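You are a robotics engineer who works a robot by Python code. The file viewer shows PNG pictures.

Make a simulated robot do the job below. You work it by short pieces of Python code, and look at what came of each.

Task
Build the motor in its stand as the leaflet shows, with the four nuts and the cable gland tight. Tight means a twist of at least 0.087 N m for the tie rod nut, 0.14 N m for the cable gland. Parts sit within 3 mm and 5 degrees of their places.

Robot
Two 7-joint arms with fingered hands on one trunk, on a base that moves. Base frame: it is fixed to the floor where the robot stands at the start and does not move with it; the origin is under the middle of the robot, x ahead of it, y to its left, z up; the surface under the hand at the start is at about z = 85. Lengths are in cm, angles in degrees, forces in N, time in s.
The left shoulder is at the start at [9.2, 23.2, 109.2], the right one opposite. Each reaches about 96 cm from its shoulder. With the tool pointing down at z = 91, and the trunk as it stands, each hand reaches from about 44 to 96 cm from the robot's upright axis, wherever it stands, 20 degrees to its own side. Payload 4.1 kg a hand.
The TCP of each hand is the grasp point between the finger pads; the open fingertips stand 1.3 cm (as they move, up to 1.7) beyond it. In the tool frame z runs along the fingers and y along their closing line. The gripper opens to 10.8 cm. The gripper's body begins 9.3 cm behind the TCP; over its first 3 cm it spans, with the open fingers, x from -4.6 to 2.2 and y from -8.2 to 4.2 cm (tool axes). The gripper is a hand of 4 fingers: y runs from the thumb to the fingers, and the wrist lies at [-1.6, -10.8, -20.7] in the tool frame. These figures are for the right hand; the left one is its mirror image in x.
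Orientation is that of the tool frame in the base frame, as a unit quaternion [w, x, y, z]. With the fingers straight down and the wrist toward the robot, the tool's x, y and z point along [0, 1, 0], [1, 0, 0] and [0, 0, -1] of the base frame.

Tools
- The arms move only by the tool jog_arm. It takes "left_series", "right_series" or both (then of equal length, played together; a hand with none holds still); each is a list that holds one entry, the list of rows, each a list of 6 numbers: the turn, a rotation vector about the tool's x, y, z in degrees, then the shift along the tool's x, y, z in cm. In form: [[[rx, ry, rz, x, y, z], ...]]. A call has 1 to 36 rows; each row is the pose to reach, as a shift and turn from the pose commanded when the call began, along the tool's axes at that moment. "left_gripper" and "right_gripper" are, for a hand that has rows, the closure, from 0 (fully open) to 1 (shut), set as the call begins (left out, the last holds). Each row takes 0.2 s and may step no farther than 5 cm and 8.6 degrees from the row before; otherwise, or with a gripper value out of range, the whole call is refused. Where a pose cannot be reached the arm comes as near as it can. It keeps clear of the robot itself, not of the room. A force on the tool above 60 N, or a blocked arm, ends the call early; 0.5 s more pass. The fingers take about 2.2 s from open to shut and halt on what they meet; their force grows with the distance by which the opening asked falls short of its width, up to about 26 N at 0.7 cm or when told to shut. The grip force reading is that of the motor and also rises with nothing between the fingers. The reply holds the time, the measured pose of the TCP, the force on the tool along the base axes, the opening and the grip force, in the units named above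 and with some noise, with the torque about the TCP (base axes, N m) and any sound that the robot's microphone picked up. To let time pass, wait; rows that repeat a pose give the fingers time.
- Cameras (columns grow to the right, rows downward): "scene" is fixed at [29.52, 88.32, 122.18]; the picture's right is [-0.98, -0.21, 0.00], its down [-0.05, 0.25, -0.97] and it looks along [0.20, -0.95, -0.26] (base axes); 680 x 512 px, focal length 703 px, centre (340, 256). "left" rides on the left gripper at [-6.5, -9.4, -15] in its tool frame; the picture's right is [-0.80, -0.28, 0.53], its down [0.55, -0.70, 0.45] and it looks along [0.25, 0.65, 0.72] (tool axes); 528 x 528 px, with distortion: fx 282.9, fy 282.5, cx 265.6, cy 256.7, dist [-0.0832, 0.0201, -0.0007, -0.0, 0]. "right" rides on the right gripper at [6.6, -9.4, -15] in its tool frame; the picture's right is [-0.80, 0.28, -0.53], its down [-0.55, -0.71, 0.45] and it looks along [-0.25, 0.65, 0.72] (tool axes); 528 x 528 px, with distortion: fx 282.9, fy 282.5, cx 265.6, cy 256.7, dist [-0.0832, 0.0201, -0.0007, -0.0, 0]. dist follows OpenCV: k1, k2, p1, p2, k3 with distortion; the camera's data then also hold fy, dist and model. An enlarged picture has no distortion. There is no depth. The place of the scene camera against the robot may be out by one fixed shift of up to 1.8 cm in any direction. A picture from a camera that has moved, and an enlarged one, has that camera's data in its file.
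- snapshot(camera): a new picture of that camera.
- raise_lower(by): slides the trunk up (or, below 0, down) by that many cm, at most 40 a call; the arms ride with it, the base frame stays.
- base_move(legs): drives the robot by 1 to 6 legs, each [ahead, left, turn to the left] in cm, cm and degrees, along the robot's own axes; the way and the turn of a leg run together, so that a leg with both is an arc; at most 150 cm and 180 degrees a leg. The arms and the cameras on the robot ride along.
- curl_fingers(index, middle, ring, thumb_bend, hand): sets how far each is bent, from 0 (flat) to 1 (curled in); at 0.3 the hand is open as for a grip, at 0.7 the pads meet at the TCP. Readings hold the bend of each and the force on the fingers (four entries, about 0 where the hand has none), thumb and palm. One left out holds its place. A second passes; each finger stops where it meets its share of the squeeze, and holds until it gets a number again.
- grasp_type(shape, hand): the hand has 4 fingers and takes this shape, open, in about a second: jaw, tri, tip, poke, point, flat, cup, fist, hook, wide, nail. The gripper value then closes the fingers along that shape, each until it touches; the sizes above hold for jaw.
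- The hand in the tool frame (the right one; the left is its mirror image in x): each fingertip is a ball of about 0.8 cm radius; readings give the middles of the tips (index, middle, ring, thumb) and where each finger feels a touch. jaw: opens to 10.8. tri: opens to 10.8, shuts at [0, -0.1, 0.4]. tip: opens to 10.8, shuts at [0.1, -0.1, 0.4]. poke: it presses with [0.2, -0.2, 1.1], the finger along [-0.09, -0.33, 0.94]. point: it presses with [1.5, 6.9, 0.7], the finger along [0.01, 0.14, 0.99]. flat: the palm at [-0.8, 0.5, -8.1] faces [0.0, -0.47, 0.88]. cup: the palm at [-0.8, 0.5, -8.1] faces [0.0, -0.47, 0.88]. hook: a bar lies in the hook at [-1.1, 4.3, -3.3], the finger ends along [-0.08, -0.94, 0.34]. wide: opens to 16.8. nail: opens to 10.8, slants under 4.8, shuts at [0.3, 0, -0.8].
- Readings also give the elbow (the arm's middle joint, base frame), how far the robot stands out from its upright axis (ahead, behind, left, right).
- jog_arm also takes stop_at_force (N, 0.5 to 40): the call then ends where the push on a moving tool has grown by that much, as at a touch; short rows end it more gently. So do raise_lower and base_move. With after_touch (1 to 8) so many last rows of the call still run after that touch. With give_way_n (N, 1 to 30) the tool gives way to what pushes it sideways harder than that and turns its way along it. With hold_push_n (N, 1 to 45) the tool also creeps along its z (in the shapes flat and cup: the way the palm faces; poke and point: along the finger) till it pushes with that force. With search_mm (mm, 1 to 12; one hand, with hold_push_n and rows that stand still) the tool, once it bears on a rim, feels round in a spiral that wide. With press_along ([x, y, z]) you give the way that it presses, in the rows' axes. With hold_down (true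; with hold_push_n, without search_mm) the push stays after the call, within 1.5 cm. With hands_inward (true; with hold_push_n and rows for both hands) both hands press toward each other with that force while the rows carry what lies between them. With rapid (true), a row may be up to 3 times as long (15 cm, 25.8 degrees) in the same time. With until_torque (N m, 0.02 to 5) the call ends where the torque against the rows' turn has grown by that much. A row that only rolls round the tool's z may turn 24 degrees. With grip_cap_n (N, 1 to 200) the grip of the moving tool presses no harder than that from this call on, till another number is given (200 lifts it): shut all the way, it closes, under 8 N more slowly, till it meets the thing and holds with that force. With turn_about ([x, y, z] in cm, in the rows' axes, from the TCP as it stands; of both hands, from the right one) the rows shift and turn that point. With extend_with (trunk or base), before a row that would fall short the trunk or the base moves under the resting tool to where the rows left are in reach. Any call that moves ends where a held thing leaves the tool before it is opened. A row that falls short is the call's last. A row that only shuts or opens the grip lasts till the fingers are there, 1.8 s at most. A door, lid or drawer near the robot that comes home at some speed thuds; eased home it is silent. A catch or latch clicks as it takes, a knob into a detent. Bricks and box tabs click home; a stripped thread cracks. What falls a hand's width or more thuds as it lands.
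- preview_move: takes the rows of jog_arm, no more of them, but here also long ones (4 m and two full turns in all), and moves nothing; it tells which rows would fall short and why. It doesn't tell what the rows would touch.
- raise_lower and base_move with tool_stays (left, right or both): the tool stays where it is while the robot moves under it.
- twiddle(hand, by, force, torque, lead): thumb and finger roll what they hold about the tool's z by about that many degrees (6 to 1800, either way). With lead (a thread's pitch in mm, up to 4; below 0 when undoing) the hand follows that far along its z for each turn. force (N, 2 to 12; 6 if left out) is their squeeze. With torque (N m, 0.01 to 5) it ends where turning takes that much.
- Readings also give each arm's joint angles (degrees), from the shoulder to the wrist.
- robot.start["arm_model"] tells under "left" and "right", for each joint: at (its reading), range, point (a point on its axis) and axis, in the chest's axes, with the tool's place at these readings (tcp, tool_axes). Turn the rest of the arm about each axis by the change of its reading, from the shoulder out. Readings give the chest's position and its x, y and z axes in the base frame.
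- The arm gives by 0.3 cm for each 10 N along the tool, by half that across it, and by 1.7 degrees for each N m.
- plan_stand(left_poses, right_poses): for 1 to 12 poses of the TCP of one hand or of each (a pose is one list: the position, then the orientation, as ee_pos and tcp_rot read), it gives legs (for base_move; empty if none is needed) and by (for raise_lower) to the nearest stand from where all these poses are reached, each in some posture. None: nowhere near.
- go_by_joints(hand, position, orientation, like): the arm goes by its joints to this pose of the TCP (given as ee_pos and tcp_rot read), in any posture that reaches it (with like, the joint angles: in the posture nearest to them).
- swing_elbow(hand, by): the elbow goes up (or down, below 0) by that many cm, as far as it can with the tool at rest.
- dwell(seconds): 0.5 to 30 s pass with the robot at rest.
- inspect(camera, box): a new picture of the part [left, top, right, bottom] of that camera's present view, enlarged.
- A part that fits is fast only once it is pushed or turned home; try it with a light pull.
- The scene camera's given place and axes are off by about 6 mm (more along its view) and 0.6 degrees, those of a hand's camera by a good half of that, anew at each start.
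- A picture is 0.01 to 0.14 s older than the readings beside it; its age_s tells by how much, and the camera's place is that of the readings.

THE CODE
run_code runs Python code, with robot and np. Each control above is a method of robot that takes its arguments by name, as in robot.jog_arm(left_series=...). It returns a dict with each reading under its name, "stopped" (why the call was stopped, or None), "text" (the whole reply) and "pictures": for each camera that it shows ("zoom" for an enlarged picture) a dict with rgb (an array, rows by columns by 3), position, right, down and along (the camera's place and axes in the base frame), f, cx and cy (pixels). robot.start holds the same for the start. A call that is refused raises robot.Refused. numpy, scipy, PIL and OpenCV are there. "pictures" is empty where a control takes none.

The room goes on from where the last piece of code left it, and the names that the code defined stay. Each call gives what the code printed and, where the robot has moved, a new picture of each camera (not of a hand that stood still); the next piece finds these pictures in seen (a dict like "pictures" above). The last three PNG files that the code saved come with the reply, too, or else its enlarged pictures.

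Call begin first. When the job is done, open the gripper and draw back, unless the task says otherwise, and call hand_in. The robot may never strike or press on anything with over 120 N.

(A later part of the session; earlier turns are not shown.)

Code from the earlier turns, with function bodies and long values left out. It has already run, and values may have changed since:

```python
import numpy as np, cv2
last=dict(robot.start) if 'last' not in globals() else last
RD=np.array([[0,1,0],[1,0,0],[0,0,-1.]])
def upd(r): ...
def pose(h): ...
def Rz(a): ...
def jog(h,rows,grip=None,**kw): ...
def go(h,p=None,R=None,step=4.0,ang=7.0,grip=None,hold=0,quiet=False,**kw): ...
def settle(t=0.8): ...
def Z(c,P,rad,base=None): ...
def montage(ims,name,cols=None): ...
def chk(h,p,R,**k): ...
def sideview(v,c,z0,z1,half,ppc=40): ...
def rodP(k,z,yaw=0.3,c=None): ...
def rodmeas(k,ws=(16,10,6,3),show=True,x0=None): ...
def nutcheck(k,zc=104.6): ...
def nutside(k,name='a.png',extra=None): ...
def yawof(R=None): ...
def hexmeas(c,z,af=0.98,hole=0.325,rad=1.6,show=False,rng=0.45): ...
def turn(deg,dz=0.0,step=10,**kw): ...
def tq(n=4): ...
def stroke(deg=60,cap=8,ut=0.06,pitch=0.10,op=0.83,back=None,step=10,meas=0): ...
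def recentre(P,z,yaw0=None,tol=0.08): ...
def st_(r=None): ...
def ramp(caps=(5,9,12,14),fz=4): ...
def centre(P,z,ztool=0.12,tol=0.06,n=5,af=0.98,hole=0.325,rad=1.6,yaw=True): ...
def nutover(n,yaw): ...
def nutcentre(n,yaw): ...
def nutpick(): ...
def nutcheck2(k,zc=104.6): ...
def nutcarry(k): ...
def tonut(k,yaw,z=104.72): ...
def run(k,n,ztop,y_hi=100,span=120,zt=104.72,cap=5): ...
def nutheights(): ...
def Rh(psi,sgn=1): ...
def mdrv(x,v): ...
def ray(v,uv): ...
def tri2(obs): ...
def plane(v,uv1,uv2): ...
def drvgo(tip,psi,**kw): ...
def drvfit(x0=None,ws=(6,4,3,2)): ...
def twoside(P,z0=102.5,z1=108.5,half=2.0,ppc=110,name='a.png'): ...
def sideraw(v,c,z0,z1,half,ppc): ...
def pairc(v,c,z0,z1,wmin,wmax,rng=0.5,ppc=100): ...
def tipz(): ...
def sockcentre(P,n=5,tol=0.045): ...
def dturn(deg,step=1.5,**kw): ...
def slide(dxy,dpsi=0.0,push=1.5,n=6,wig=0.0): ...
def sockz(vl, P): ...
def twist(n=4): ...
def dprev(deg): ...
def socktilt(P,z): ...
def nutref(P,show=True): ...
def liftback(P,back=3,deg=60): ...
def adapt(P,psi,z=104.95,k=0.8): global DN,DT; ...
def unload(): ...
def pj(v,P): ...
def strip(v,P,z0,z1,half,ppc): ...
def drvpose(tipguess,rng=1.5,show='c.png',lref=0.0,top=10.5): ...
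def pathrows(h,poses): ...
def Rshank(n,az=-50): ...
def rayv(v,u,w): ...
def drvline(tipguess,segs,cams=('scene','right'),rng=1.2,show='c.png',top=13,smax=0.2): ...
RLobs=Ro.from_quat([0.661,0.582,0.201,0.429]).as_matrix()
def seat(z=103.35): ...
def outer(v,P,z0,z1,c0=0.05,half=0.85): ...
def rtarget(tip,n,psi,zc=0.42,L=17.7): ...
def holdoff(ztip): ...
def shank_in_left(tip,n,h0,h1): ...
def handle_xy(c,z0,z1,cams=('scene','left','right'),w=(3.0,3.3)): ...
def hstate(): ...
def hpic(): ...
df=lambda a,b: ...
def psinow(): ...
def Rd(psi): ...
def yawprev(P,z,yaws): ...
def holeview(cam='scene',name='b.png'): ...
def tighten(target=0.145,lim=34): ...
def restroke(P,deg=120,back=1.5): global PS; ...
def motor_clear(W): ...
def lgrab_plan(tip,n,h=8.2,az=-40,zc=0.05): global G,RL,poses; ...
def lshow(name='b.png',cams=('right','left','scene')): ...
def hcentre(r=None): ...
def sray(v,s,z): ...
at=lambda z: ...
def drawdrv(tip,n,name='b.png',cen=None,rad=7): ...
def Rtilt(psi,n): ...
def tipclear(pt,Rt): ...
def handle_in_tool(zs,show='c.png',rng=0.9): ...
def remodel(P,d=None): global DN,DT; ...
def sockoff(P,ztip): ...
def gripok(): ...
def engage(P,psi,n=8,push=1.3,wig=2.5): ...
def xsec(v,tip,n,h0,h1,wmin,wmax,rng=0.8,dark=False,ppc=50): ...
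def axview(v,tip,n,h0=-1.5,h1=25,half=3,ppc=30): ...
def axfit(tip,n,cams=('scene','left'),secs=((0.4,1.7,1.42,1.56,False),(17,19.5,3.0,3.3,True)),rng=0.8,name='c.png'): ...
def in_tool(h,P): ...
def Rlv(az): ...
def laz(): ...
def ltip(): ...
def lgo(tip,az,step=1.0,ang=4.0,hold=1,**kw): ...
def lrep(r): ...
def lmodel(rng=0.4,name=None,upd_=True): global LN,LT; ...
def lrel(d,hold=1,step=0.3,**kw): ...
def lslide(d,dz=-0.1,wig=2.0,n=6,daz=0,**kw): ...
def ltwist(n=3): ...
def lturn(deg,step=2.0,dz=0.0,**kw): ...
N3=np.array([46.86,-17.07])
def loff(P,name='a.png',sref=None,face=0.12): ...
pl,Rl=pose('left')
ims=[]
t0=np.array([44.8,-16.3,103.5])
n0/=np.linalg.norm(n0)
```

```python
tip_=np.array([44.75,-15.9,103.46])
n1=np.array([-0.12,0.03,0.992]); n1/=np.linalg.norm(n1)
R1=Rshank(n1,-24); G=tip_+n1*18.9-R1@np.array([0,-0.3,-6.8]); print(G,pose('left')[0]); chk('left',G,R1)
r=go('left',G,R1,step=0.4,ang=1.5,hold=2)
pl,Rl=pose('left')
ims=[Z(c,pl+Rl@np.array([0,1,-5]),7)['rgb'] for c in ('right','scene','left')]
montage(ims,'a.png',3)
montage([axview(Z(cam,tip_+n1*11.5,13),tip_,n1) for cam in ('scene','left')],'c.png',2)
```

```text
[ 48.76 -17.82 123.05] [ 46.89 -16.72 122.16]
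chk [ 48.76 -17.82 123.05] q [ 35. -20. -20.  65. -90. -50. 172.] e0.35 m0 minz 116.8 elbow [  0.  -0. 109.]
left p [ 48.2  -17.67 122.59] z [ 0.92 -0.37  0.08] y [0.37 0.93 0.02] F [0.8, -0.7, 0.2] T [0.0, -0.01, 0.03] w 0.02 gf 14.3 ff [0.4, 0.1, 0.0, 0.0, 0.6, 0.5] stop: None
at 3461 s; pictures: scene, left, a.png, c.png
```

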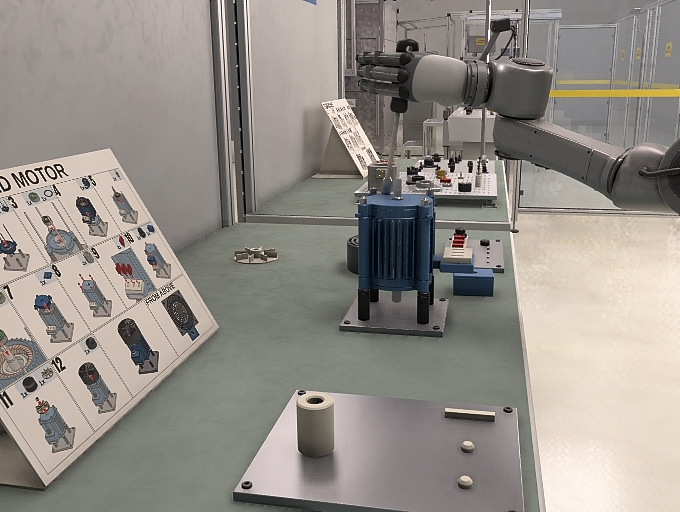

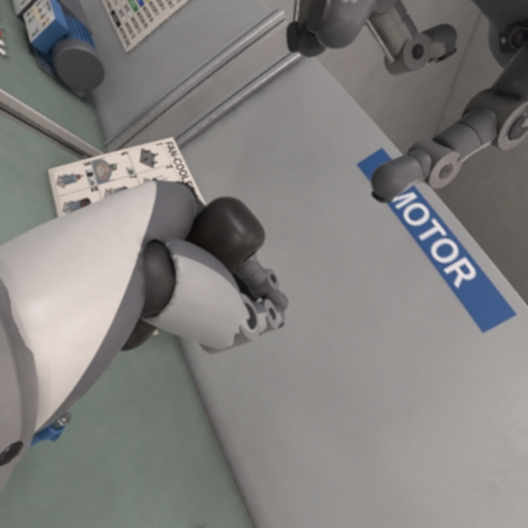

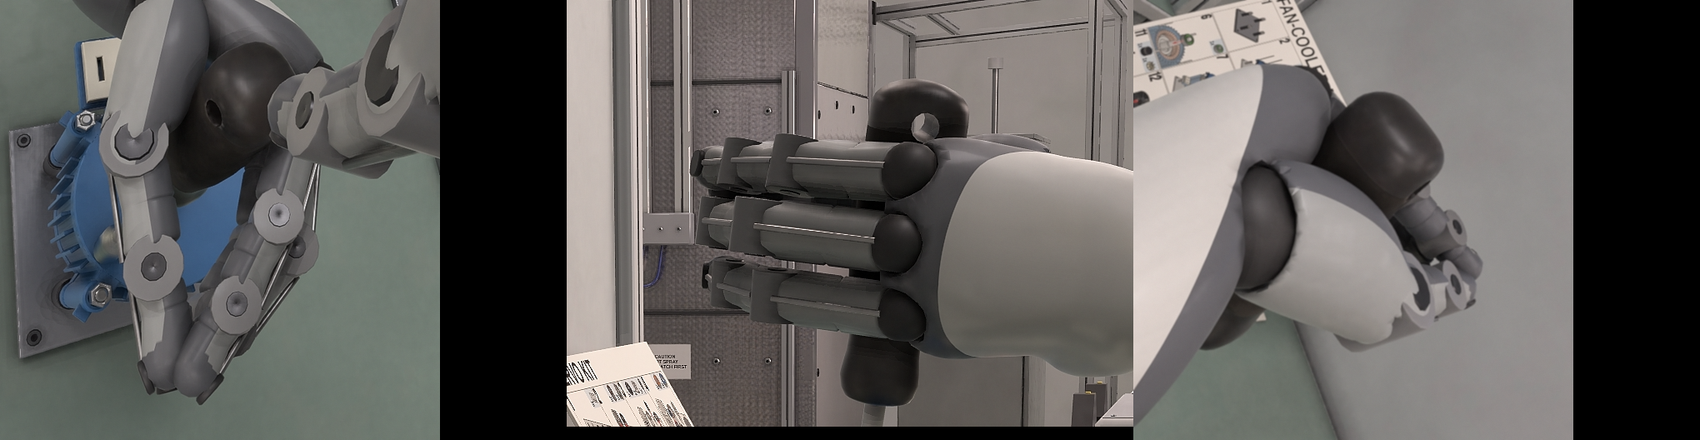

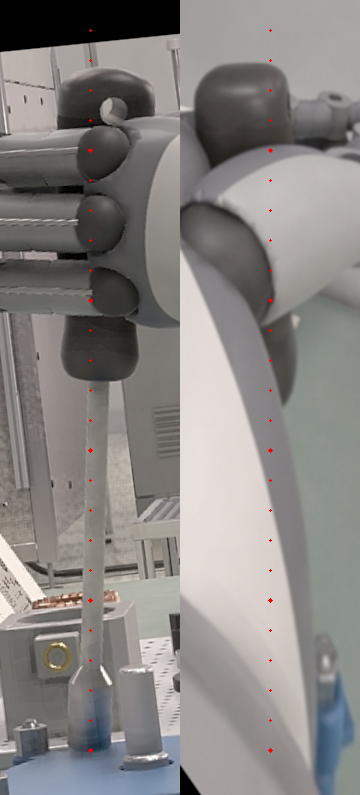

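```python
def curl(h,**kw):
    r=robot.curl_fingers(hand=h,**kw); upd(r)
    print(r[h+'_bend'],r[h+'_finger forces'],r[h+'_fingertips'],r.get(h+'_touch'),r[h+'_wrist_force'],r['stopped']); return r
curl('left',thumb_bend=0.62)
curl('left',index=0.8,middle=0.8,ring=0.8)
pl,Rl=pose('left')
ims=[Z(c,pl+Rl@np.array([0,1,-5]),7)['rgb'] for c in ('right','scene','left')]
montage(ims,'a.png',3)
```

```text
[0.74, 0.73, 0.72, 0.62] [0.0, 0.0, 0.1, 0.1, 0.0, 0.1] [[-0.71, -0.59, -0.01], [0.93, -0.27, 0.09], [2.8, 0.02, 0.06], [0.1, -1.89, 0.27]] None [-0.1, 0.4, -0.3] None
[0.73, 0.75, 0.74, 0.63] [0.1, 0.1, 0.1, 0.0, 0.2, 0.1] [[-0.72, -0.02, 0.1], [1.03, -0.56, -0.47], [2.79, -0.52, -0.45], [0.1, -1.89, 0.27]] None [-1.1, -0.2, -0.6] None
at 3463 s; pictures: scene, left, a.png
```

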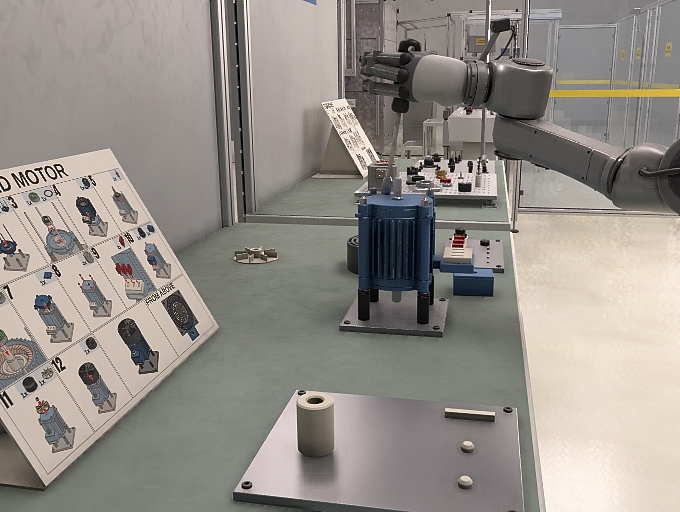

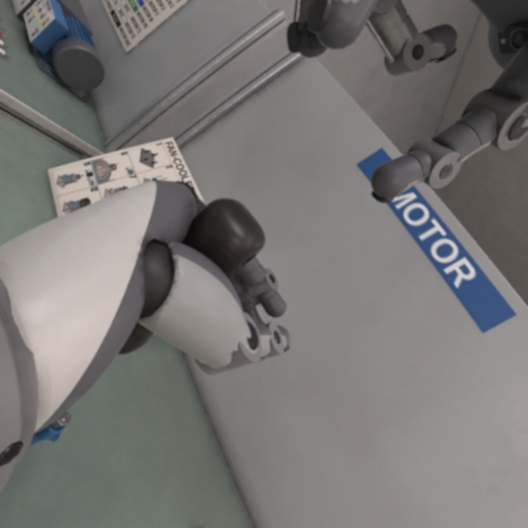

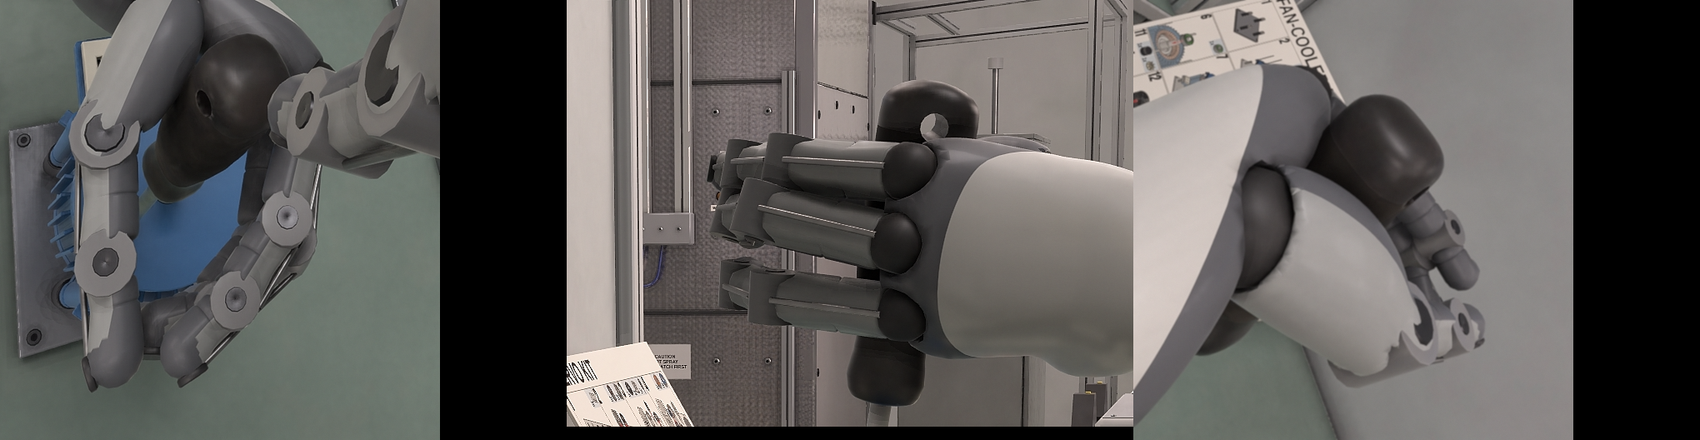

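```python
curl('left',thumb_bend=0.5)
curl('left',index=0.88,middle=0.88,ring=0.88)
pl,Rl=pose('left')
ims=[Z(c,pl+Rl@np.array([0,1,-5]),7)['rgb'] for c in ('right','scene','left')]
montage(ims,'a.png',3)
```

```text
[0.76, 0.79, 0.77, 0.55] [0.0, 0.0, 0.0, 0.0, 0.0, 0.1] [[-0.6, -0.65, -0.55], [1.1, -0.87, -1.34], [2.73, -1.05, -1.37], [0.38, -3.64, 0.37]] None [-0.2, 0.0, -0.8] None
[0.8, 0.85, 0.83, 0.12] [0.0, 0.0, 0.0, 0.0, 0.0, 0.1] [[-0.32, -1.4, -1.53], [1.1, -1.6, -2.92], [2.66, -1.9, -2.88], [0.51, -4.34, 0.26]] None [0.2, -0.2, 0.3] None
at 3466 s; pictures: scene, left, a.png
```

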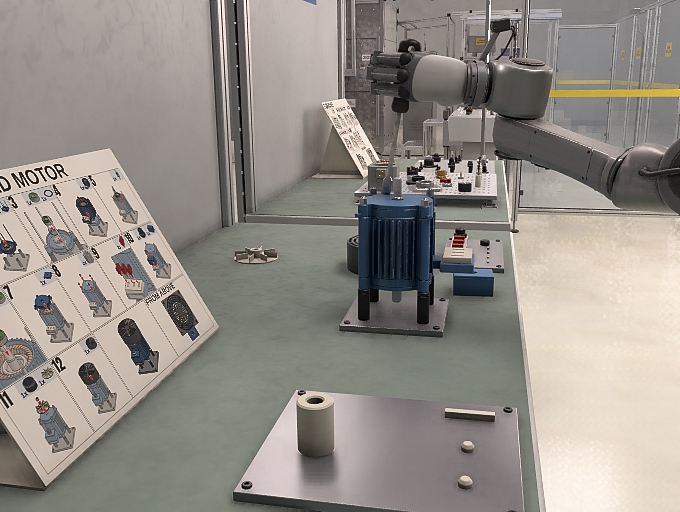

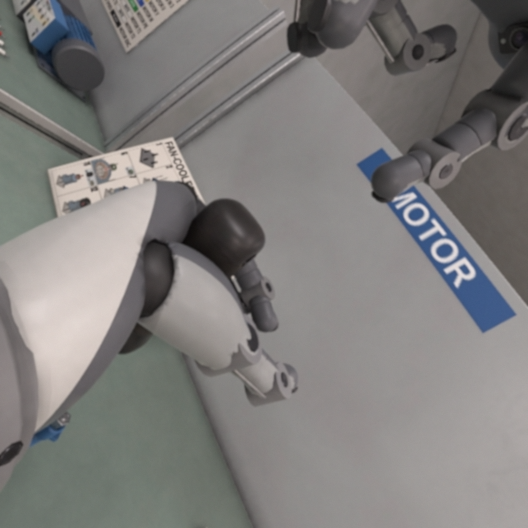

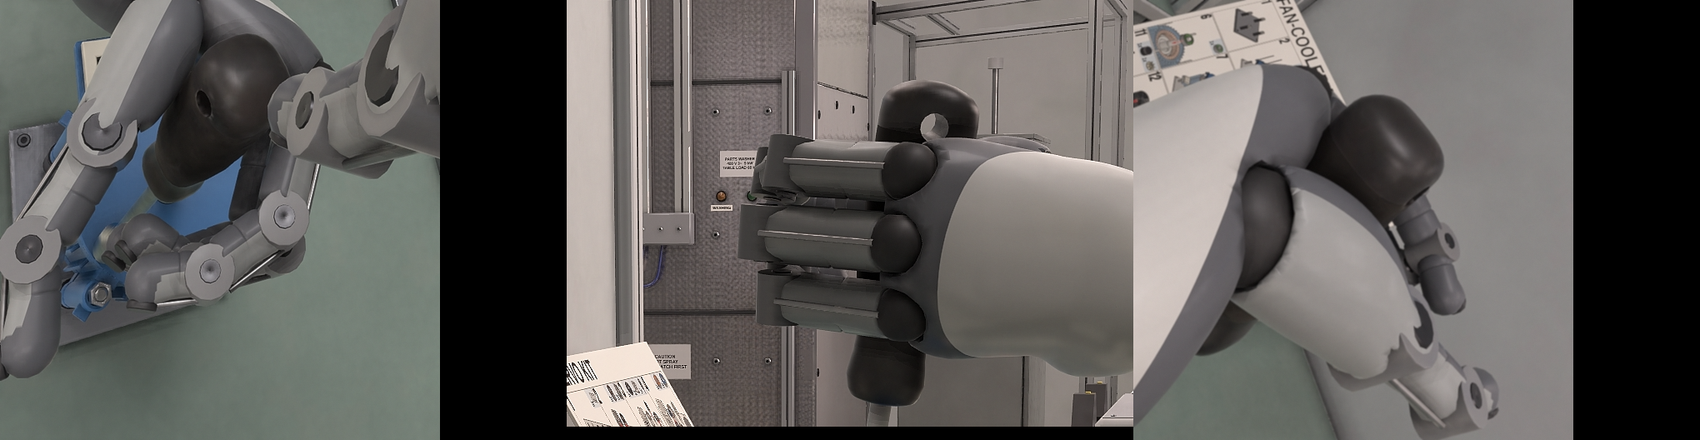

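```python
curl('left',index=1.0,middle=1.0,ring=1.0)
r=settle(1.0); print(r['left_bend'],r['left_finger forces'],r['left_fingertips'],r.get('left_touch'),r['left_wrist_force'],r['left_torque'])
pl,Rl=pose('left')
ims=[Z(c,pl+Rl@np.array([0,1,-5]),7)['rgb'] for c in ('right','scene','left')]
montage(ims,'a.png',3)
```

```text
[0.85, 0.92, 0.91, 0.14] [0.1, 0.0, 0.0, 0.1, 0.0, 0.1] [[-0.44, -1.92, -2.75], [1.12, -1.88, -4.51], [2.48, -2.52, -4.63], [0.68, -5.82, 0.24]] None [0.5, 0.2, 0.5] None
[0.88, 0.95, 0.93, 0.14] [0.0, 0.4, 0.1, 0.0, 0.0, 0.4] [[-0.4, -1.87, -3.61], [1.17, -1.62, -5.34], [2.48, -2.19, -5.34], [0.68, -5.82, 0.24]] [None, [1.13, -1.2, -5.84], None, None] [1.0, -0.1, 0.4] [0.02, -0.01, -0.02]
at 3468 s; pictures: scene, left, a.png
```

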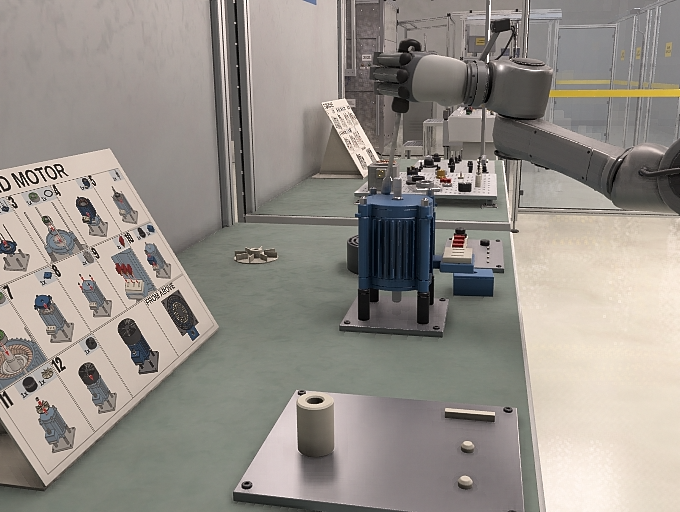

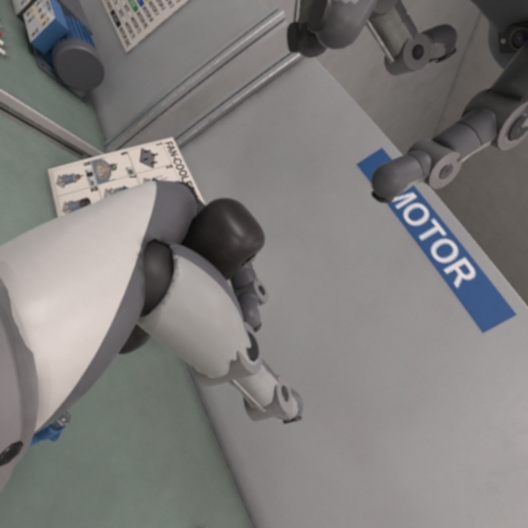

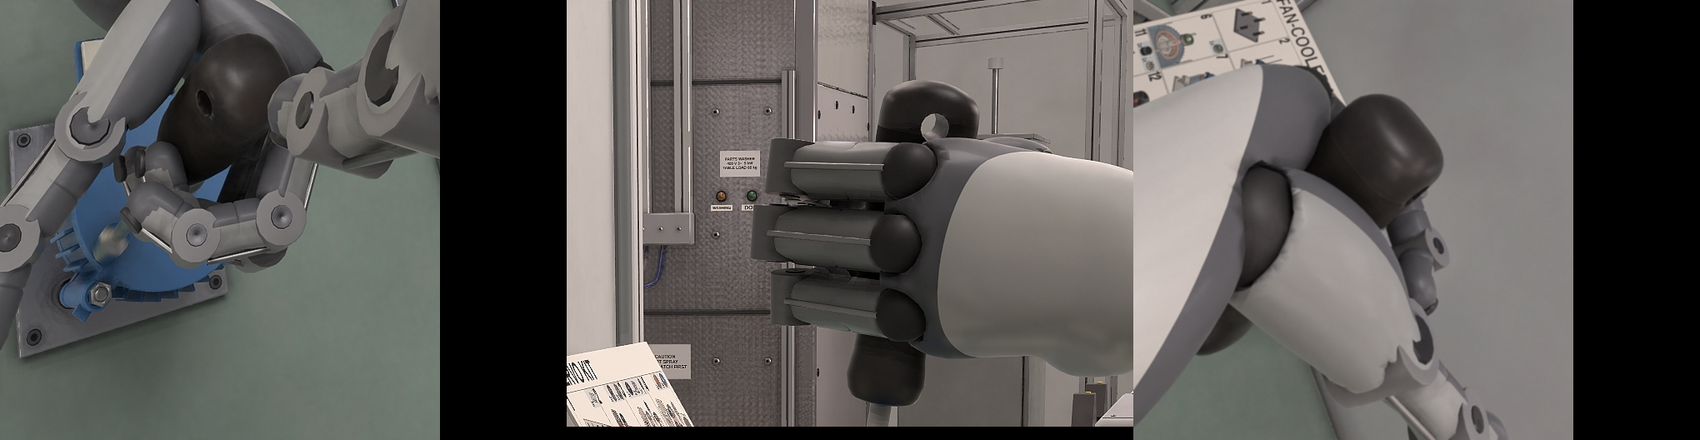

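```python
for i in range(3):
    r=settle(1.0); print(r['left_bend'],r['left_finger forces'],r['left_fingertips'],r.get('left_touch'),r['left_wrist_force'],r['left_torque'])
pl,Rl=pose('left')
ims=[Z(c,pl+Rl@np.array([0,1,-5]),7)['rgb'] for c in ('right','scene','left')]
montage(ims,'a.png',3)
```

```text
[0.91, 0.96, 0.96, 0.14] [0.1, 2.4, 1.6, 0.0, 0.0, 3.6] [[-0.49, -1.85, -4.46], [1.01, -1.38, -5.41], [2.53, -1.88, -5.96], [0.68, -5.82, 0.24]] [None, [1.03, -0.96, -5.89], [2.63, -1.23, -6.34], None] [0.7, 0.0, -0.6] [-0.09, -0.06, 0.01]
[0.93, 0.96, 0.96, 0.15] [0.1, 2.2, 2.5, 0.0, 0.1, 4.1] [[-0.46, -1.63, -4.92], [0.98, -1.39, -5.51], [2.65, -1.85, -6.09], [0.68, -5.82, 0.24]] [None, [0.99, -1.0, -5.87], [2.52, -1.3, -6.34], None] [-0.7, -0.7, 0.2] [-0.08, -0.03, 0.02]
[0.93, 0.96, 0.96, 0.15] [0.1, 2.2, 2.5, 0.0, 0.0, 4.1] [[-0.46, -1.63, -4.92], [0.98, -1.39, -5.51], [2.65, -1.85, -6.09], [0.68, -5.82, 0.24]] [None, [0.93, -0.98, -5.94], [2.53, -1.31, -6.26], None] [0.5, -0.9, 0.5] [-0.05, -0.02, -0.01]
at 3471 s; pictures: scene, left, a.png
```

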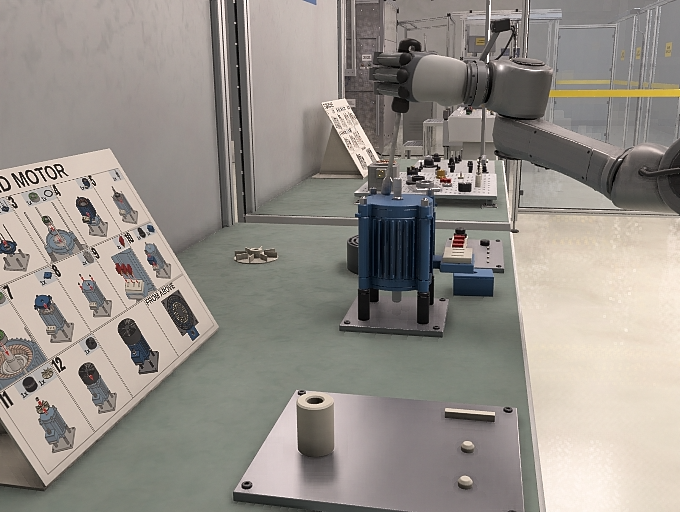

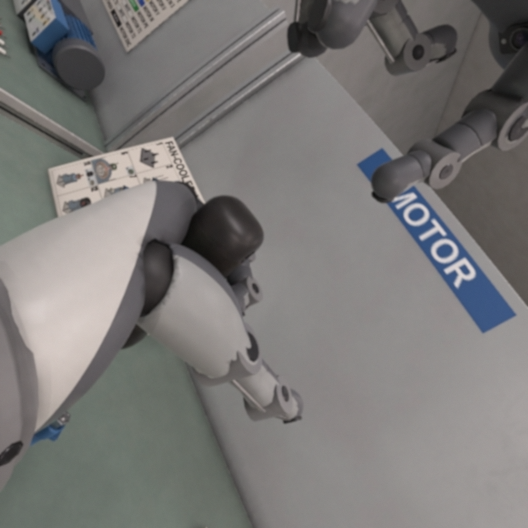

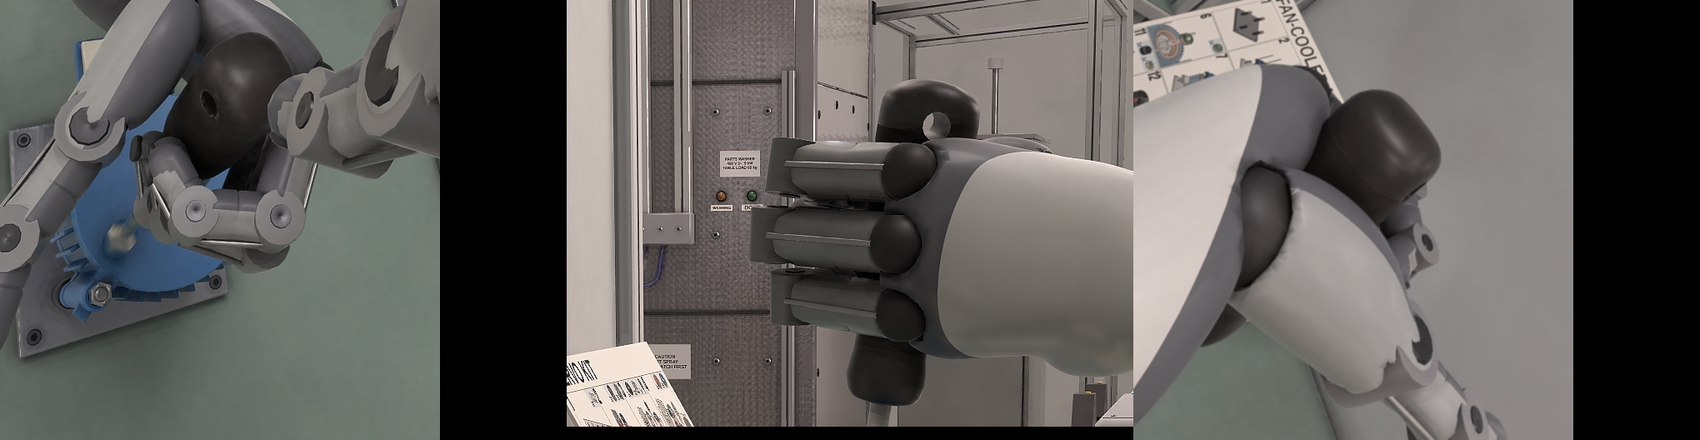

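```python
r=jog('left',[[0]*6],grip_cap_n=200); print(r['left_bend'],r['left_finger forces'])
curl('left',index=1.0,middle=1.0,ring=1.0)
for i in range(2):
    r=settle(1.0); print(r['left_bend'],r['left_finger forces'],r['left_fingertips'],r.get('left_touch'),r['left_wrist_force'],r['left_torque'])
pl,Rl=pose('left')
ims=[Z(c,pl+Rl@np.array([0,1,-5]),7)['rgb'] for c in ('right','scene','left')]
montage(ims,'a.png',3)
```

```text
[0.95, 0.96, 0.96, 0.16] [0.0, 2.4, 2.6, 0.1, 0.1, 4.3]
[0.96, 0.96, 0.97, 0.17] [0.0, 0.0, 0.0, 0.0, 0.0, 20.0] [[-0.6, -1.1, -5.44], [1.09, -1.27, -5.56], [2.53, -1.68, -6.29], [0.54, -5.17, 0.37]] None [-0.1, -0.2, 0.0] None
[0.96, 0.97, 0.98, 0.18] [1.2, 0.9, 0.5, 0.0, 0.1, 3.6] [[-0.53, -1.17, -5.62], [1.06, -1.38, -5.67], [2.74, -1.39, -6.49], [0.54, -5.17, 0.37]] [[-0.44, -0.82, -5.92], [1.06, -0.82, -6.13], [2.51, -1.05, -6.62], None] [-0.3, 1.7, 0.1] [0.07, -0.01, -0.01]
[0.98, 0.98, 1.0, 0.18] [9.8, 2.5, 8.9, 0.0, 0.0, 18.0] [[-0.58, -1.13, -5.77], [1.15, -1.21, -5.78], [2.7, -1.12, -6.71], [0.54, -5.17, 0.37]] [[-0.64, -0.81, -6.1], [0.95, -0.87, -6.26], [2.73, -1.0, -6.8], None] [0.1, 0.7, -0.9] [0.0, -0.03, 0.02]
at 3475 s; pictures: scene, left, a.png
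```

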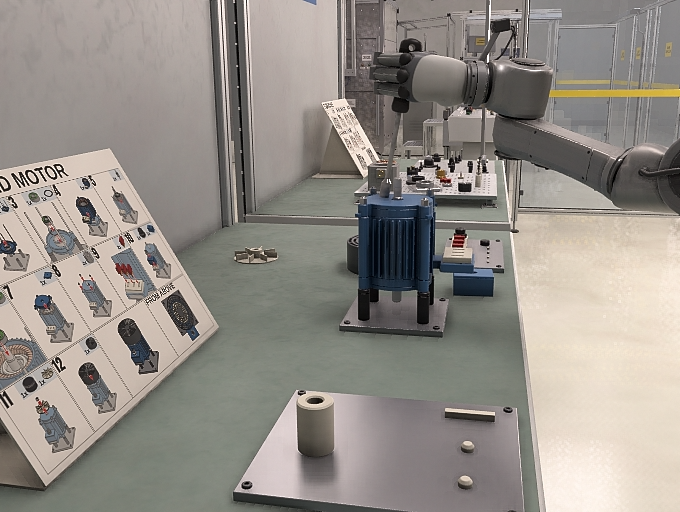

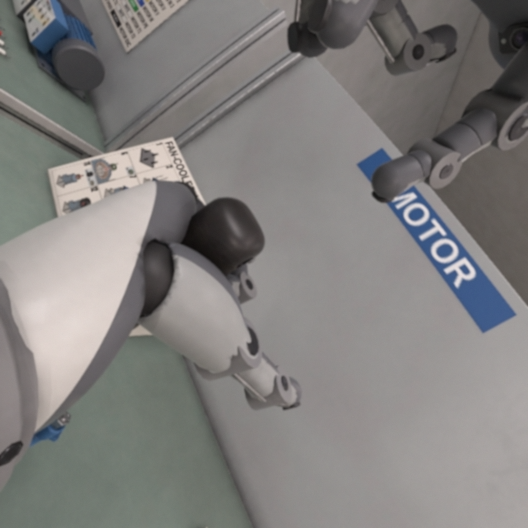

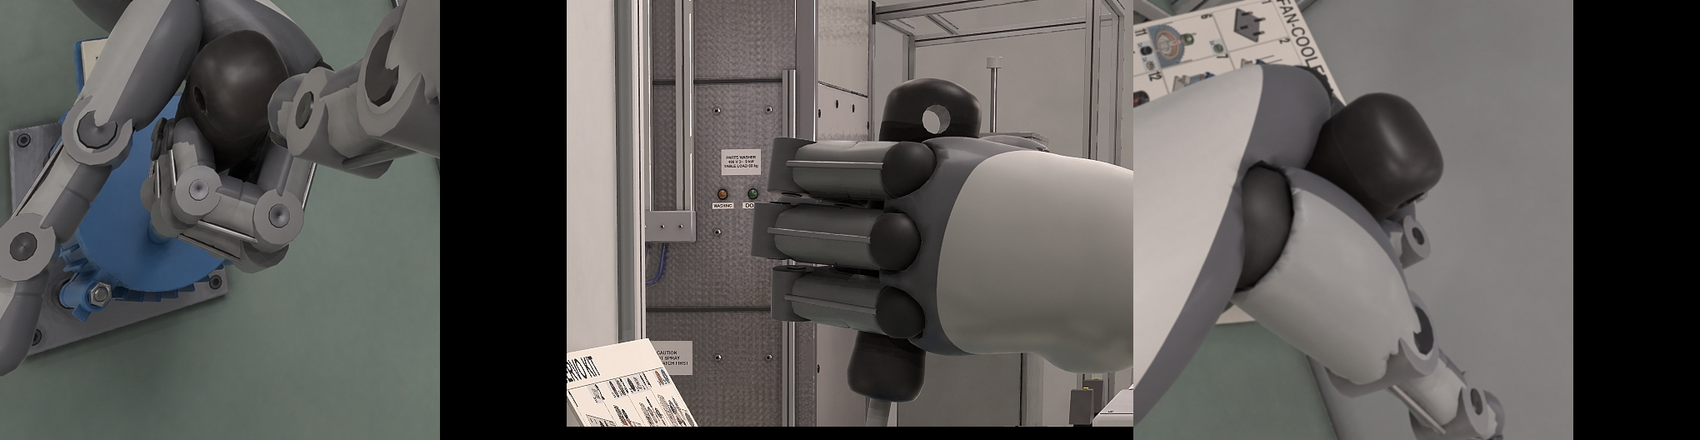

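```python
for i in range(2):
    r=settle(1.0); print(r['left_bend'],r['left_finger forces'],r['left_fingertips'],r.get('left_touch'),r['left_wrist_force'],r['left_torque'])
pl,Rl=pose('left')
ims=[Z(c,pl+Rl@np.array([0,1,-5]),7)['rgb'] for c in ('right',)]+[Z(c,[44.5,-14,106],5)['rgb'] for c in ('right','scene')]
montage(ims,'a.png',3)
```

```text
[0.98, 0.98, 1.0, 0.18] [9.9, 2.4, 8.8, 0.0, 0.0, 18.1] [[-0.58, -1.13, -5.77], [1.15, -1.21, -5.78], [2.7, -1.12, -6.71], [0.54, -5.17, 0.37]] [[-0.62, -0.82, -6.08], [1.0, -0.78, -6.27], [2.72, -0.97, -6.84], None] [-0.4, 0.4, 0.0] [-0.05, -0.02, 0.01]
[0.98, 0.98, 1.0, 0.18] [9.9, 2.5, 8.9, 0.0, 0.1, 18.2] [[-0.58, -1.13, -5.77], [1.15, -1.21, -5.78], [2.7, -1.12, -6.71], [0.54, -5.17, 0.37]] [[-0.58, -0.85, -6.06], [0.87, -0.76, -6.21], [2.69, -0.95, -6.86], None] [0.5, -0.2, 0.3] [-0.05, -0.05, 0.02]
at 3477 s; pictures: scene, a.png
```

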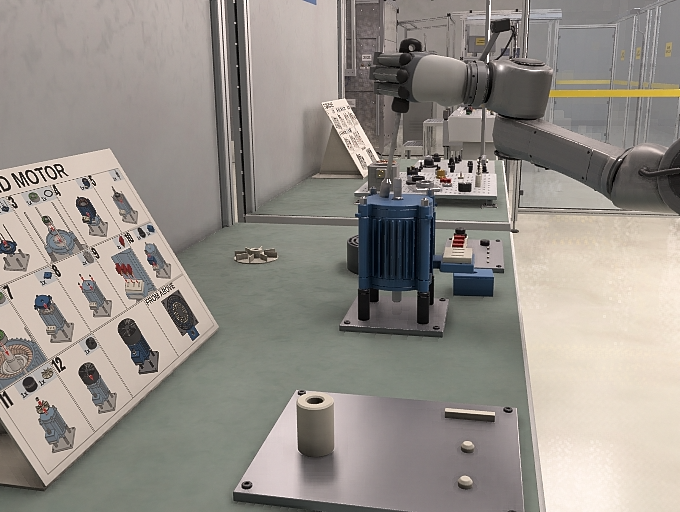

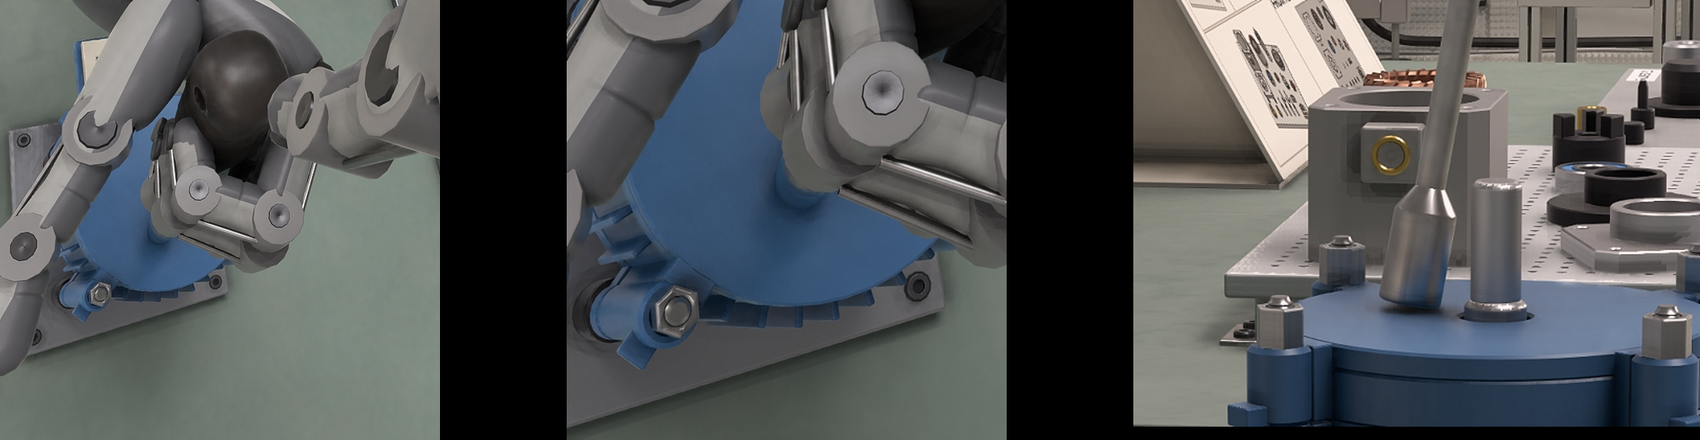

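```python
RRobs=np.diag([1,-1,1.])@RLobs@np.diag([-1,1,1.]); 
def campose(h,p,R):
    s=1 if h=='right' else -1
    return p+R@np.array([6.55*s,-9.4,-15]), R@np.array([-0.25*s,0.65,0.72])
for PR in ([29,-35,102.7],[33,-33,103],[36,-32,103]):
    PR=np.array(PR); C,al=campose('right',PR,RRobs); print(C,al); chk('right',PR,RRobs)
    for T in ([46.84,-17.07,104.5],[38.1,-8.4,104.5]):
        d=np.array(T)-C; dl=RRobs.T@d/np.linalg.norm(d); z=dl@[-0.25,0.65,0.72]; print('   uv',265+283*(dl@[-0.8,0.28,-0.53])/z,257+283*(dl@[-0.55,-0.71,0.45])/z,'dist',np.linalg.norm(d),'az',np.degrees(np.arctan2(d[1],d[0])))
print(RRobs)
```

```text
[ 10.33 -33.4  104.97] [ 1.   -0.03  0.07]
chk [ 29.  -35.  102.7] q [ 35.  72. -82. 126. 119.  64. -43.] e0.00 m18 minz 95.2 elbow [ -5. -66. 128.]
   uv 130.03648775711423 232.73591202919766 dist 39.998796610254 az 24.099652783915104
   uv 4.15606881309219 189.42354996501209 dist 37.36915808339278 az 41.99690635062741
[ 14.33 -31.4  105.27] [ 1.   -0.03  0.07]
chk [ 33 -33 103] q [ 35.  68. -76. 122. 124.  58. -47.] e0.00 m22 minz 95.5 elbow [ -3. -64. 126.]
   uv 130.693734973058 236.27631444085847 dist 35.53688065014835 az 23.789416716741663
   uv -16.52411412732164 186.90519702799082 dist 33.08564842852594 az 44.05867841342288
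[ 17.33 -30.4  105.27] [ 1.   -0.03  0.07]
chk [ 36 -32 103] q [ 41.  65. -79. 118. 126.  59. -46.] e0.00 m26 minz 95.5 elbow [ -1. -63. 126.]
   uv 127.45155161705736 235.86540952384212 dist 32.39055241821173 az 24.311564799315608
   uv -42.92323838333914 179.02881131740963 dist 30.26612184522581 az 46.64926899571584
[[-0.24  0.6   0.77]
 [ 0.94 -0.05  0.33]
 [ 0.23  0.8  -0.55]]
at 3477 s; pictures: none, as the robot has not moved
```

```python
PRobs=np.array([30,-35,102.9])
W=[(np.array([42,-30,135.]),Rz(125)@RD),(np.array([42,-44,128.]),Rz(60)@RD),(np.array([36,-44,118.]),Rz(10)@RD),(PRobs+[0,-3,3],RRobs),(PRobs,RRobs)]
print(robot.preview_move(right_series=[pathrows('right',W)])['text'][:300])
for p_,R_ in W:
    r=go('right',p_,R_,step=3.5,ang=8,quiet=True,grip=0.8)
    if r['stopped'] or 'out of reach' in r['text']: print(r['text'][:300]); break
r=settle(0.5)
print(r['right_ee_pos'],r['right_joint angles'],r['left_ee_pos'],r['left_finger forces'],r['left_fingertips'],r['left_wrist_force'])
```

```text
right hand would fall short: row 3, 4 (row 3: joint 3, 7 at its end (1 is at the shoulder); short by 1.4 cm and 6.0 degrees; another posture of the arm reaches the last pose; with extend_with the robot looks for a place from which the rows are in reach)
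right fingertips at the last pose, as now bent
[30.22, -34.98, 102.85] [-9.7, 7.2, 8.3, 102.0, -83.6, 23.1, 107.2] [48.33, -17.56, 122.79] [13.9, 2.5, 6.7, 0.0, 0.0, 21.6] [[-0.6, -0.93, -5.91], [1.07, -1.06, -5.88], [2.63, -1.08, -6.83], [0.54, -5.17, 0.37]] [0.0, 0.6, -0.2]
at 3491 s; pictures: scene, right
```

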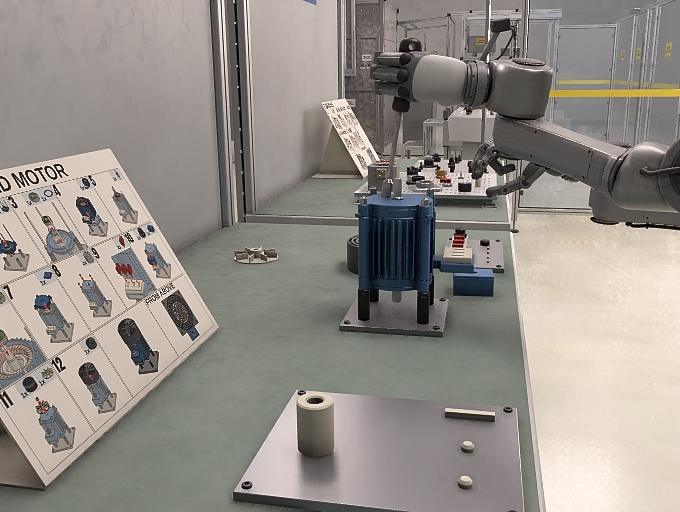

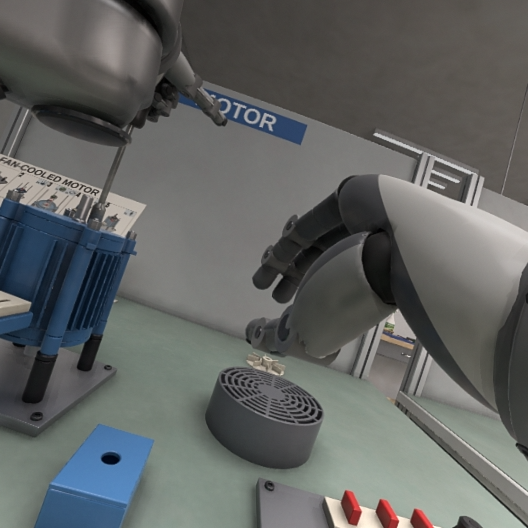

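```python
r=settle(2.0); print(r['left_bend'],r['left_finger forces'],r['left_fingertips'],r.get('left_touch'),r['left_wrist_force'],r['left_torque'])
t0=np.array([44.2,-13.3,103.5]); n0=np.array([-0.14,-0.09,0.986])
SS=((0.4,1.7,1.42,1.56,False),(6.5,9,0.62,0.74,False))
tip_,n_=axfit(t0,n0,rng=1.0,cams=('scene','right'),secs=SS)
pl,Rl=pose('left'); print(Rl.T@(tip_-pl),Rl.T@n_,in_tool('left',tip_+19*n_))
```

```text
[0.99, 0.98, 1.0, 0.18] [13.8, 2.5, 6.7, 0.0, 0.0, 21.7] [[-0.6, -0.93, -5.91], [1.07, -1.06, -5.88], [2.63, -1.08, -6.83], [0.54, -5.17, 0.37]] [[-0.56, -0.82, -6.1], [1.03, -0.8, -6.19], [2.59, -0.89, -6.96], None] [0.1, 0.8, -1.8] [-0.03, -0.06, -0.01]
scene h 0.4 off -0.17 w 1.50 | right h 0.4 off 0.07 w 1.50 | 
scene h 6.5 off -0.13 w 0.68 | right h 6.5 off -0.08 w 0.70 | 
tip [ 44.38 -13.3  103.52] n [-0.15 -0.07  0.99]
[18.82  2.06 -6.81] [-0.99 -0.1  -0.03] [-0.08  0.23 -7.4 ]
at 3493 s; pictures: scene, c.png
```

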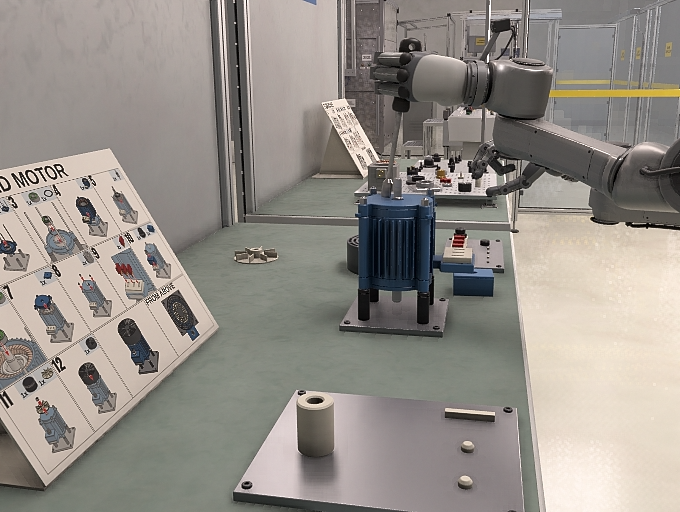

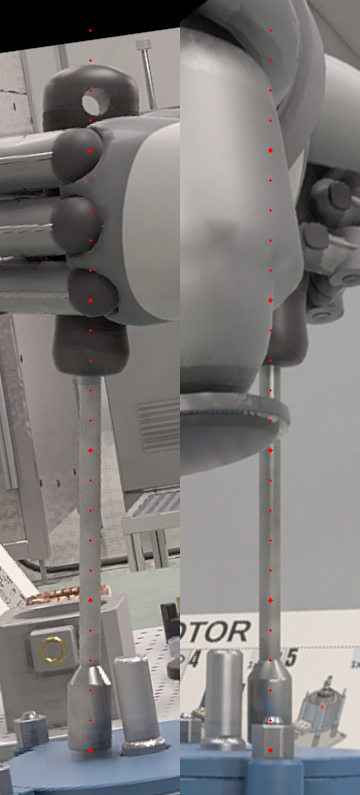

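```python
pl,Rl=pose('left'); LT=Rl.T@(tip_-pl); LN=Rl.T@n_
def lrep(r):
    print('az %.1f'%laz(),'tip',ltip(),'F',r['left_wrist_force'],'T',r['left_torque'],'ff',r['left_finger forces'],'bend',r['left_bend'][:3],r['stopped'],r.get('sound') or '', 'REACH' if 'out of reach' in r['text'] else '')
def lmodel(rng=0.4,name=None,upd_=True):
    global LT,LN
    p,R=pose('left'); t,n=axfit(p+R@LT,R@LN,cams=('scene','right'),rng=rng,secs=((0.4,1.7,1.42,1.56,False),(8,11.5,0.62,0.74,False)),name=name)
    lt,ln=R.T@(t-p),R.T@n; print('LT',lt,'LN',ln*100,'at grip',lt-ln*lt[0]/ln[0])
    if upd_: LT,LN=lt,ln
    return t,n
for az in (-50,-64,-90,-110):
    R=Rlv(az); chk('left',np.r_[N3,103.5]-R@LT,R)
r=lrel([0,0,1.0],step=0.3,hold=2)
if sum(r['left_finger forces'][:3])>12:
    r=lgo([45.2,-14.8,105.6],-35,step=0.6,ang=3,hold=0)
    r=lgo([N3[0],N3[1],105.8],-64,step=0.6,ang=3,hold=1)
    lmodel(rng=0.7,name='c.png')
    p,R=pose('left'); v=Z('scene',ltip()+[0,0,21.5],3.0); montage([axview(v,ltip(),R@LN,19.5,23.5,2,100)],'a.png',1)
```

```text
chk [ 51.42 -22.9  122.21] q [ 42.  -8. -31.  71. -43. -39. 151.] e0.00 m15 minz 116.3 elbow [  5.   6. 111.]
chk [ 49.88 -23.83 122.21] q [ 41.  -4. -32.  77. -20. -31. 132.] e0.00 m19 minz 116.3 elbow [  6.   9. 110.]
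chk [ 46.61 -24.47 122.21] q [ 47.  12. -40.  84.  37. -23.  98.] e0.00 m35 minz 116.3 elbow [ 10.  17. 114.]
chk [ 44.09 -23.94 122.21] q [ 54.  18. -37.  78.  97. -33.  47.] e0.00 m41 minz 116.3 elbow [ 14.  20. 119.]
az -21.7 tip [ 44.31 -13.43 104.56] F [1.4, 0.1, -1.2] T [-0.01, -0.09, 0.01] ff [13.8, 2.4, 6.8, 0.1, 0.0, 21.6] bend [0.99, 0.98, 1.0] None  
az -35.2 tip [ 45.19 -14.74 105.42] F [1.0, 0.1, -1.3] T [-0.1, -0.07, -0.02] ff [14.0, 2.3, 6.7, 0.1, 0.1, 21.3] bend [0.99, 0.98, 1.0] None  
az -64.3 tip [ 46.72 -16.73 105.71] F [0.0, 0.8, -0.6] T [-0.09, -0.04, 0.01] ff [13.9, 2.1, 6.8, 0.1, 0.0, 20.5] bend [0.99, 0.98, 1.0] None  
scene h 0.4 off -0.21 w 1.42 | right h 0.4 off 0.17 w 1.50 | 
scene h 8 off 0.40 w 0.74 | right h 8 off 0.16 w 0.70 | 
tip [ 47.02 -16.79 105.71] n [-0.07 -0.03  1.  ]
LT [18.79  2.31 -6.63] LN [-98.52 -16.78  -3.4 ] at grip [ 0.   -0.9  -7.28]
at 3499 s; pictures: scene, left, c.png, a.png
```

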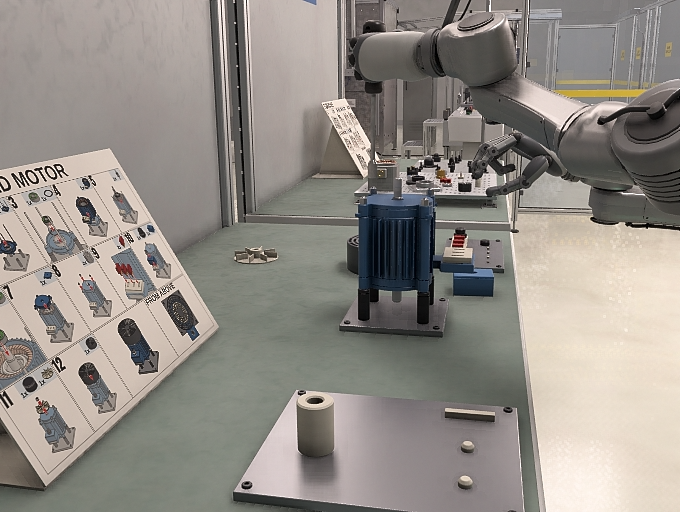

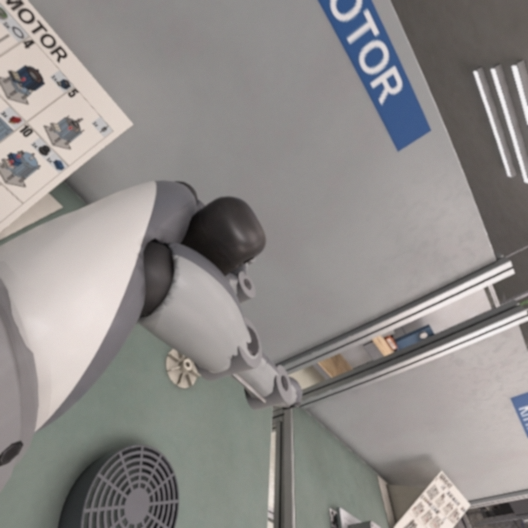

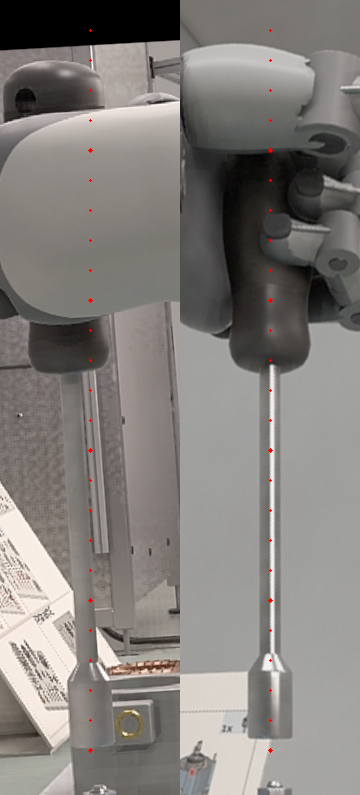

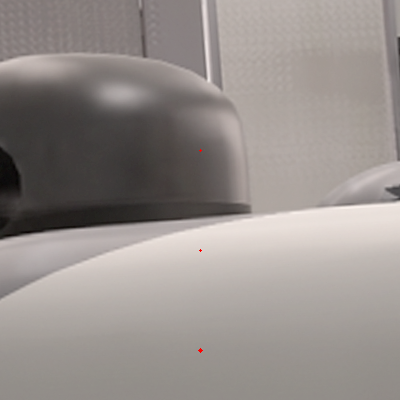

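```python
def lmodel(rng=0.4,name=None,upd_=True,guess=None):
    global LT,LN
    p,R=pose('left'); t,n=guess if guess else (p+R@LT,R@LN)
    t,n=axfit(t,n,cams=('scene','right'),rng=rng,secs=((0.4,1.7,1.44,1.54,False),(13.0,13.7,2.5,2.85,True)),name=name)
    lt,ln=R.T@(t-p),R.T@n; print('LT',lt,'LN',ln*100,'at grip',lt-ln*lt[0]/ln[0])
    if upd_: LT,LN=lt,ln
    return t,n
lmodel(rng=0.4,name='c.png',guess=(np.array([46.97,-16.8,106.0]),np.array([-0.015,-0.02,1])))
p,R=pose('left'); v=Z('scene',ltip()+[0,0,21.5],3.0); montage([axview(v,ltip(),R@LN,19.5,23.5,2,100)],'a.png',1)
def twoside2(P,z0=102.5,z1=108.5,half=1.8,ppc=100,name='a.png'):
    c=[P[0],P[1],(z0+z1)/2]; rad=max(half,(z1-z0)/2)*1.15
    vs=Z('scene',c,rad); vl=Z('right',c,rad)
    montage([sideview(vs,P,z0,z1,half,ppc),sideview(vl,P,z0,z1,half,ppc)],name); return vs,vl
twoside2(N3,name='b.png');
```

```text
scene h 0.4 off 0.05 w 1.48 | right h 0.4 off -0.01 w 1.52 | 
scene h 13.0 off -0.09 w 2.54 | right h 13.0 off -0.13 w 2.70 | 
tip [ 46.91 -16.83 106.  ] n [-0.01 -0.    1.  ]
LT [18.52  2.17 -6.65] LN [-99.43 -10.17  -3.23] at grip [ 0.    0.27 -7.25]
at 3499 s; pictures: c.png, a.png, b.png
```

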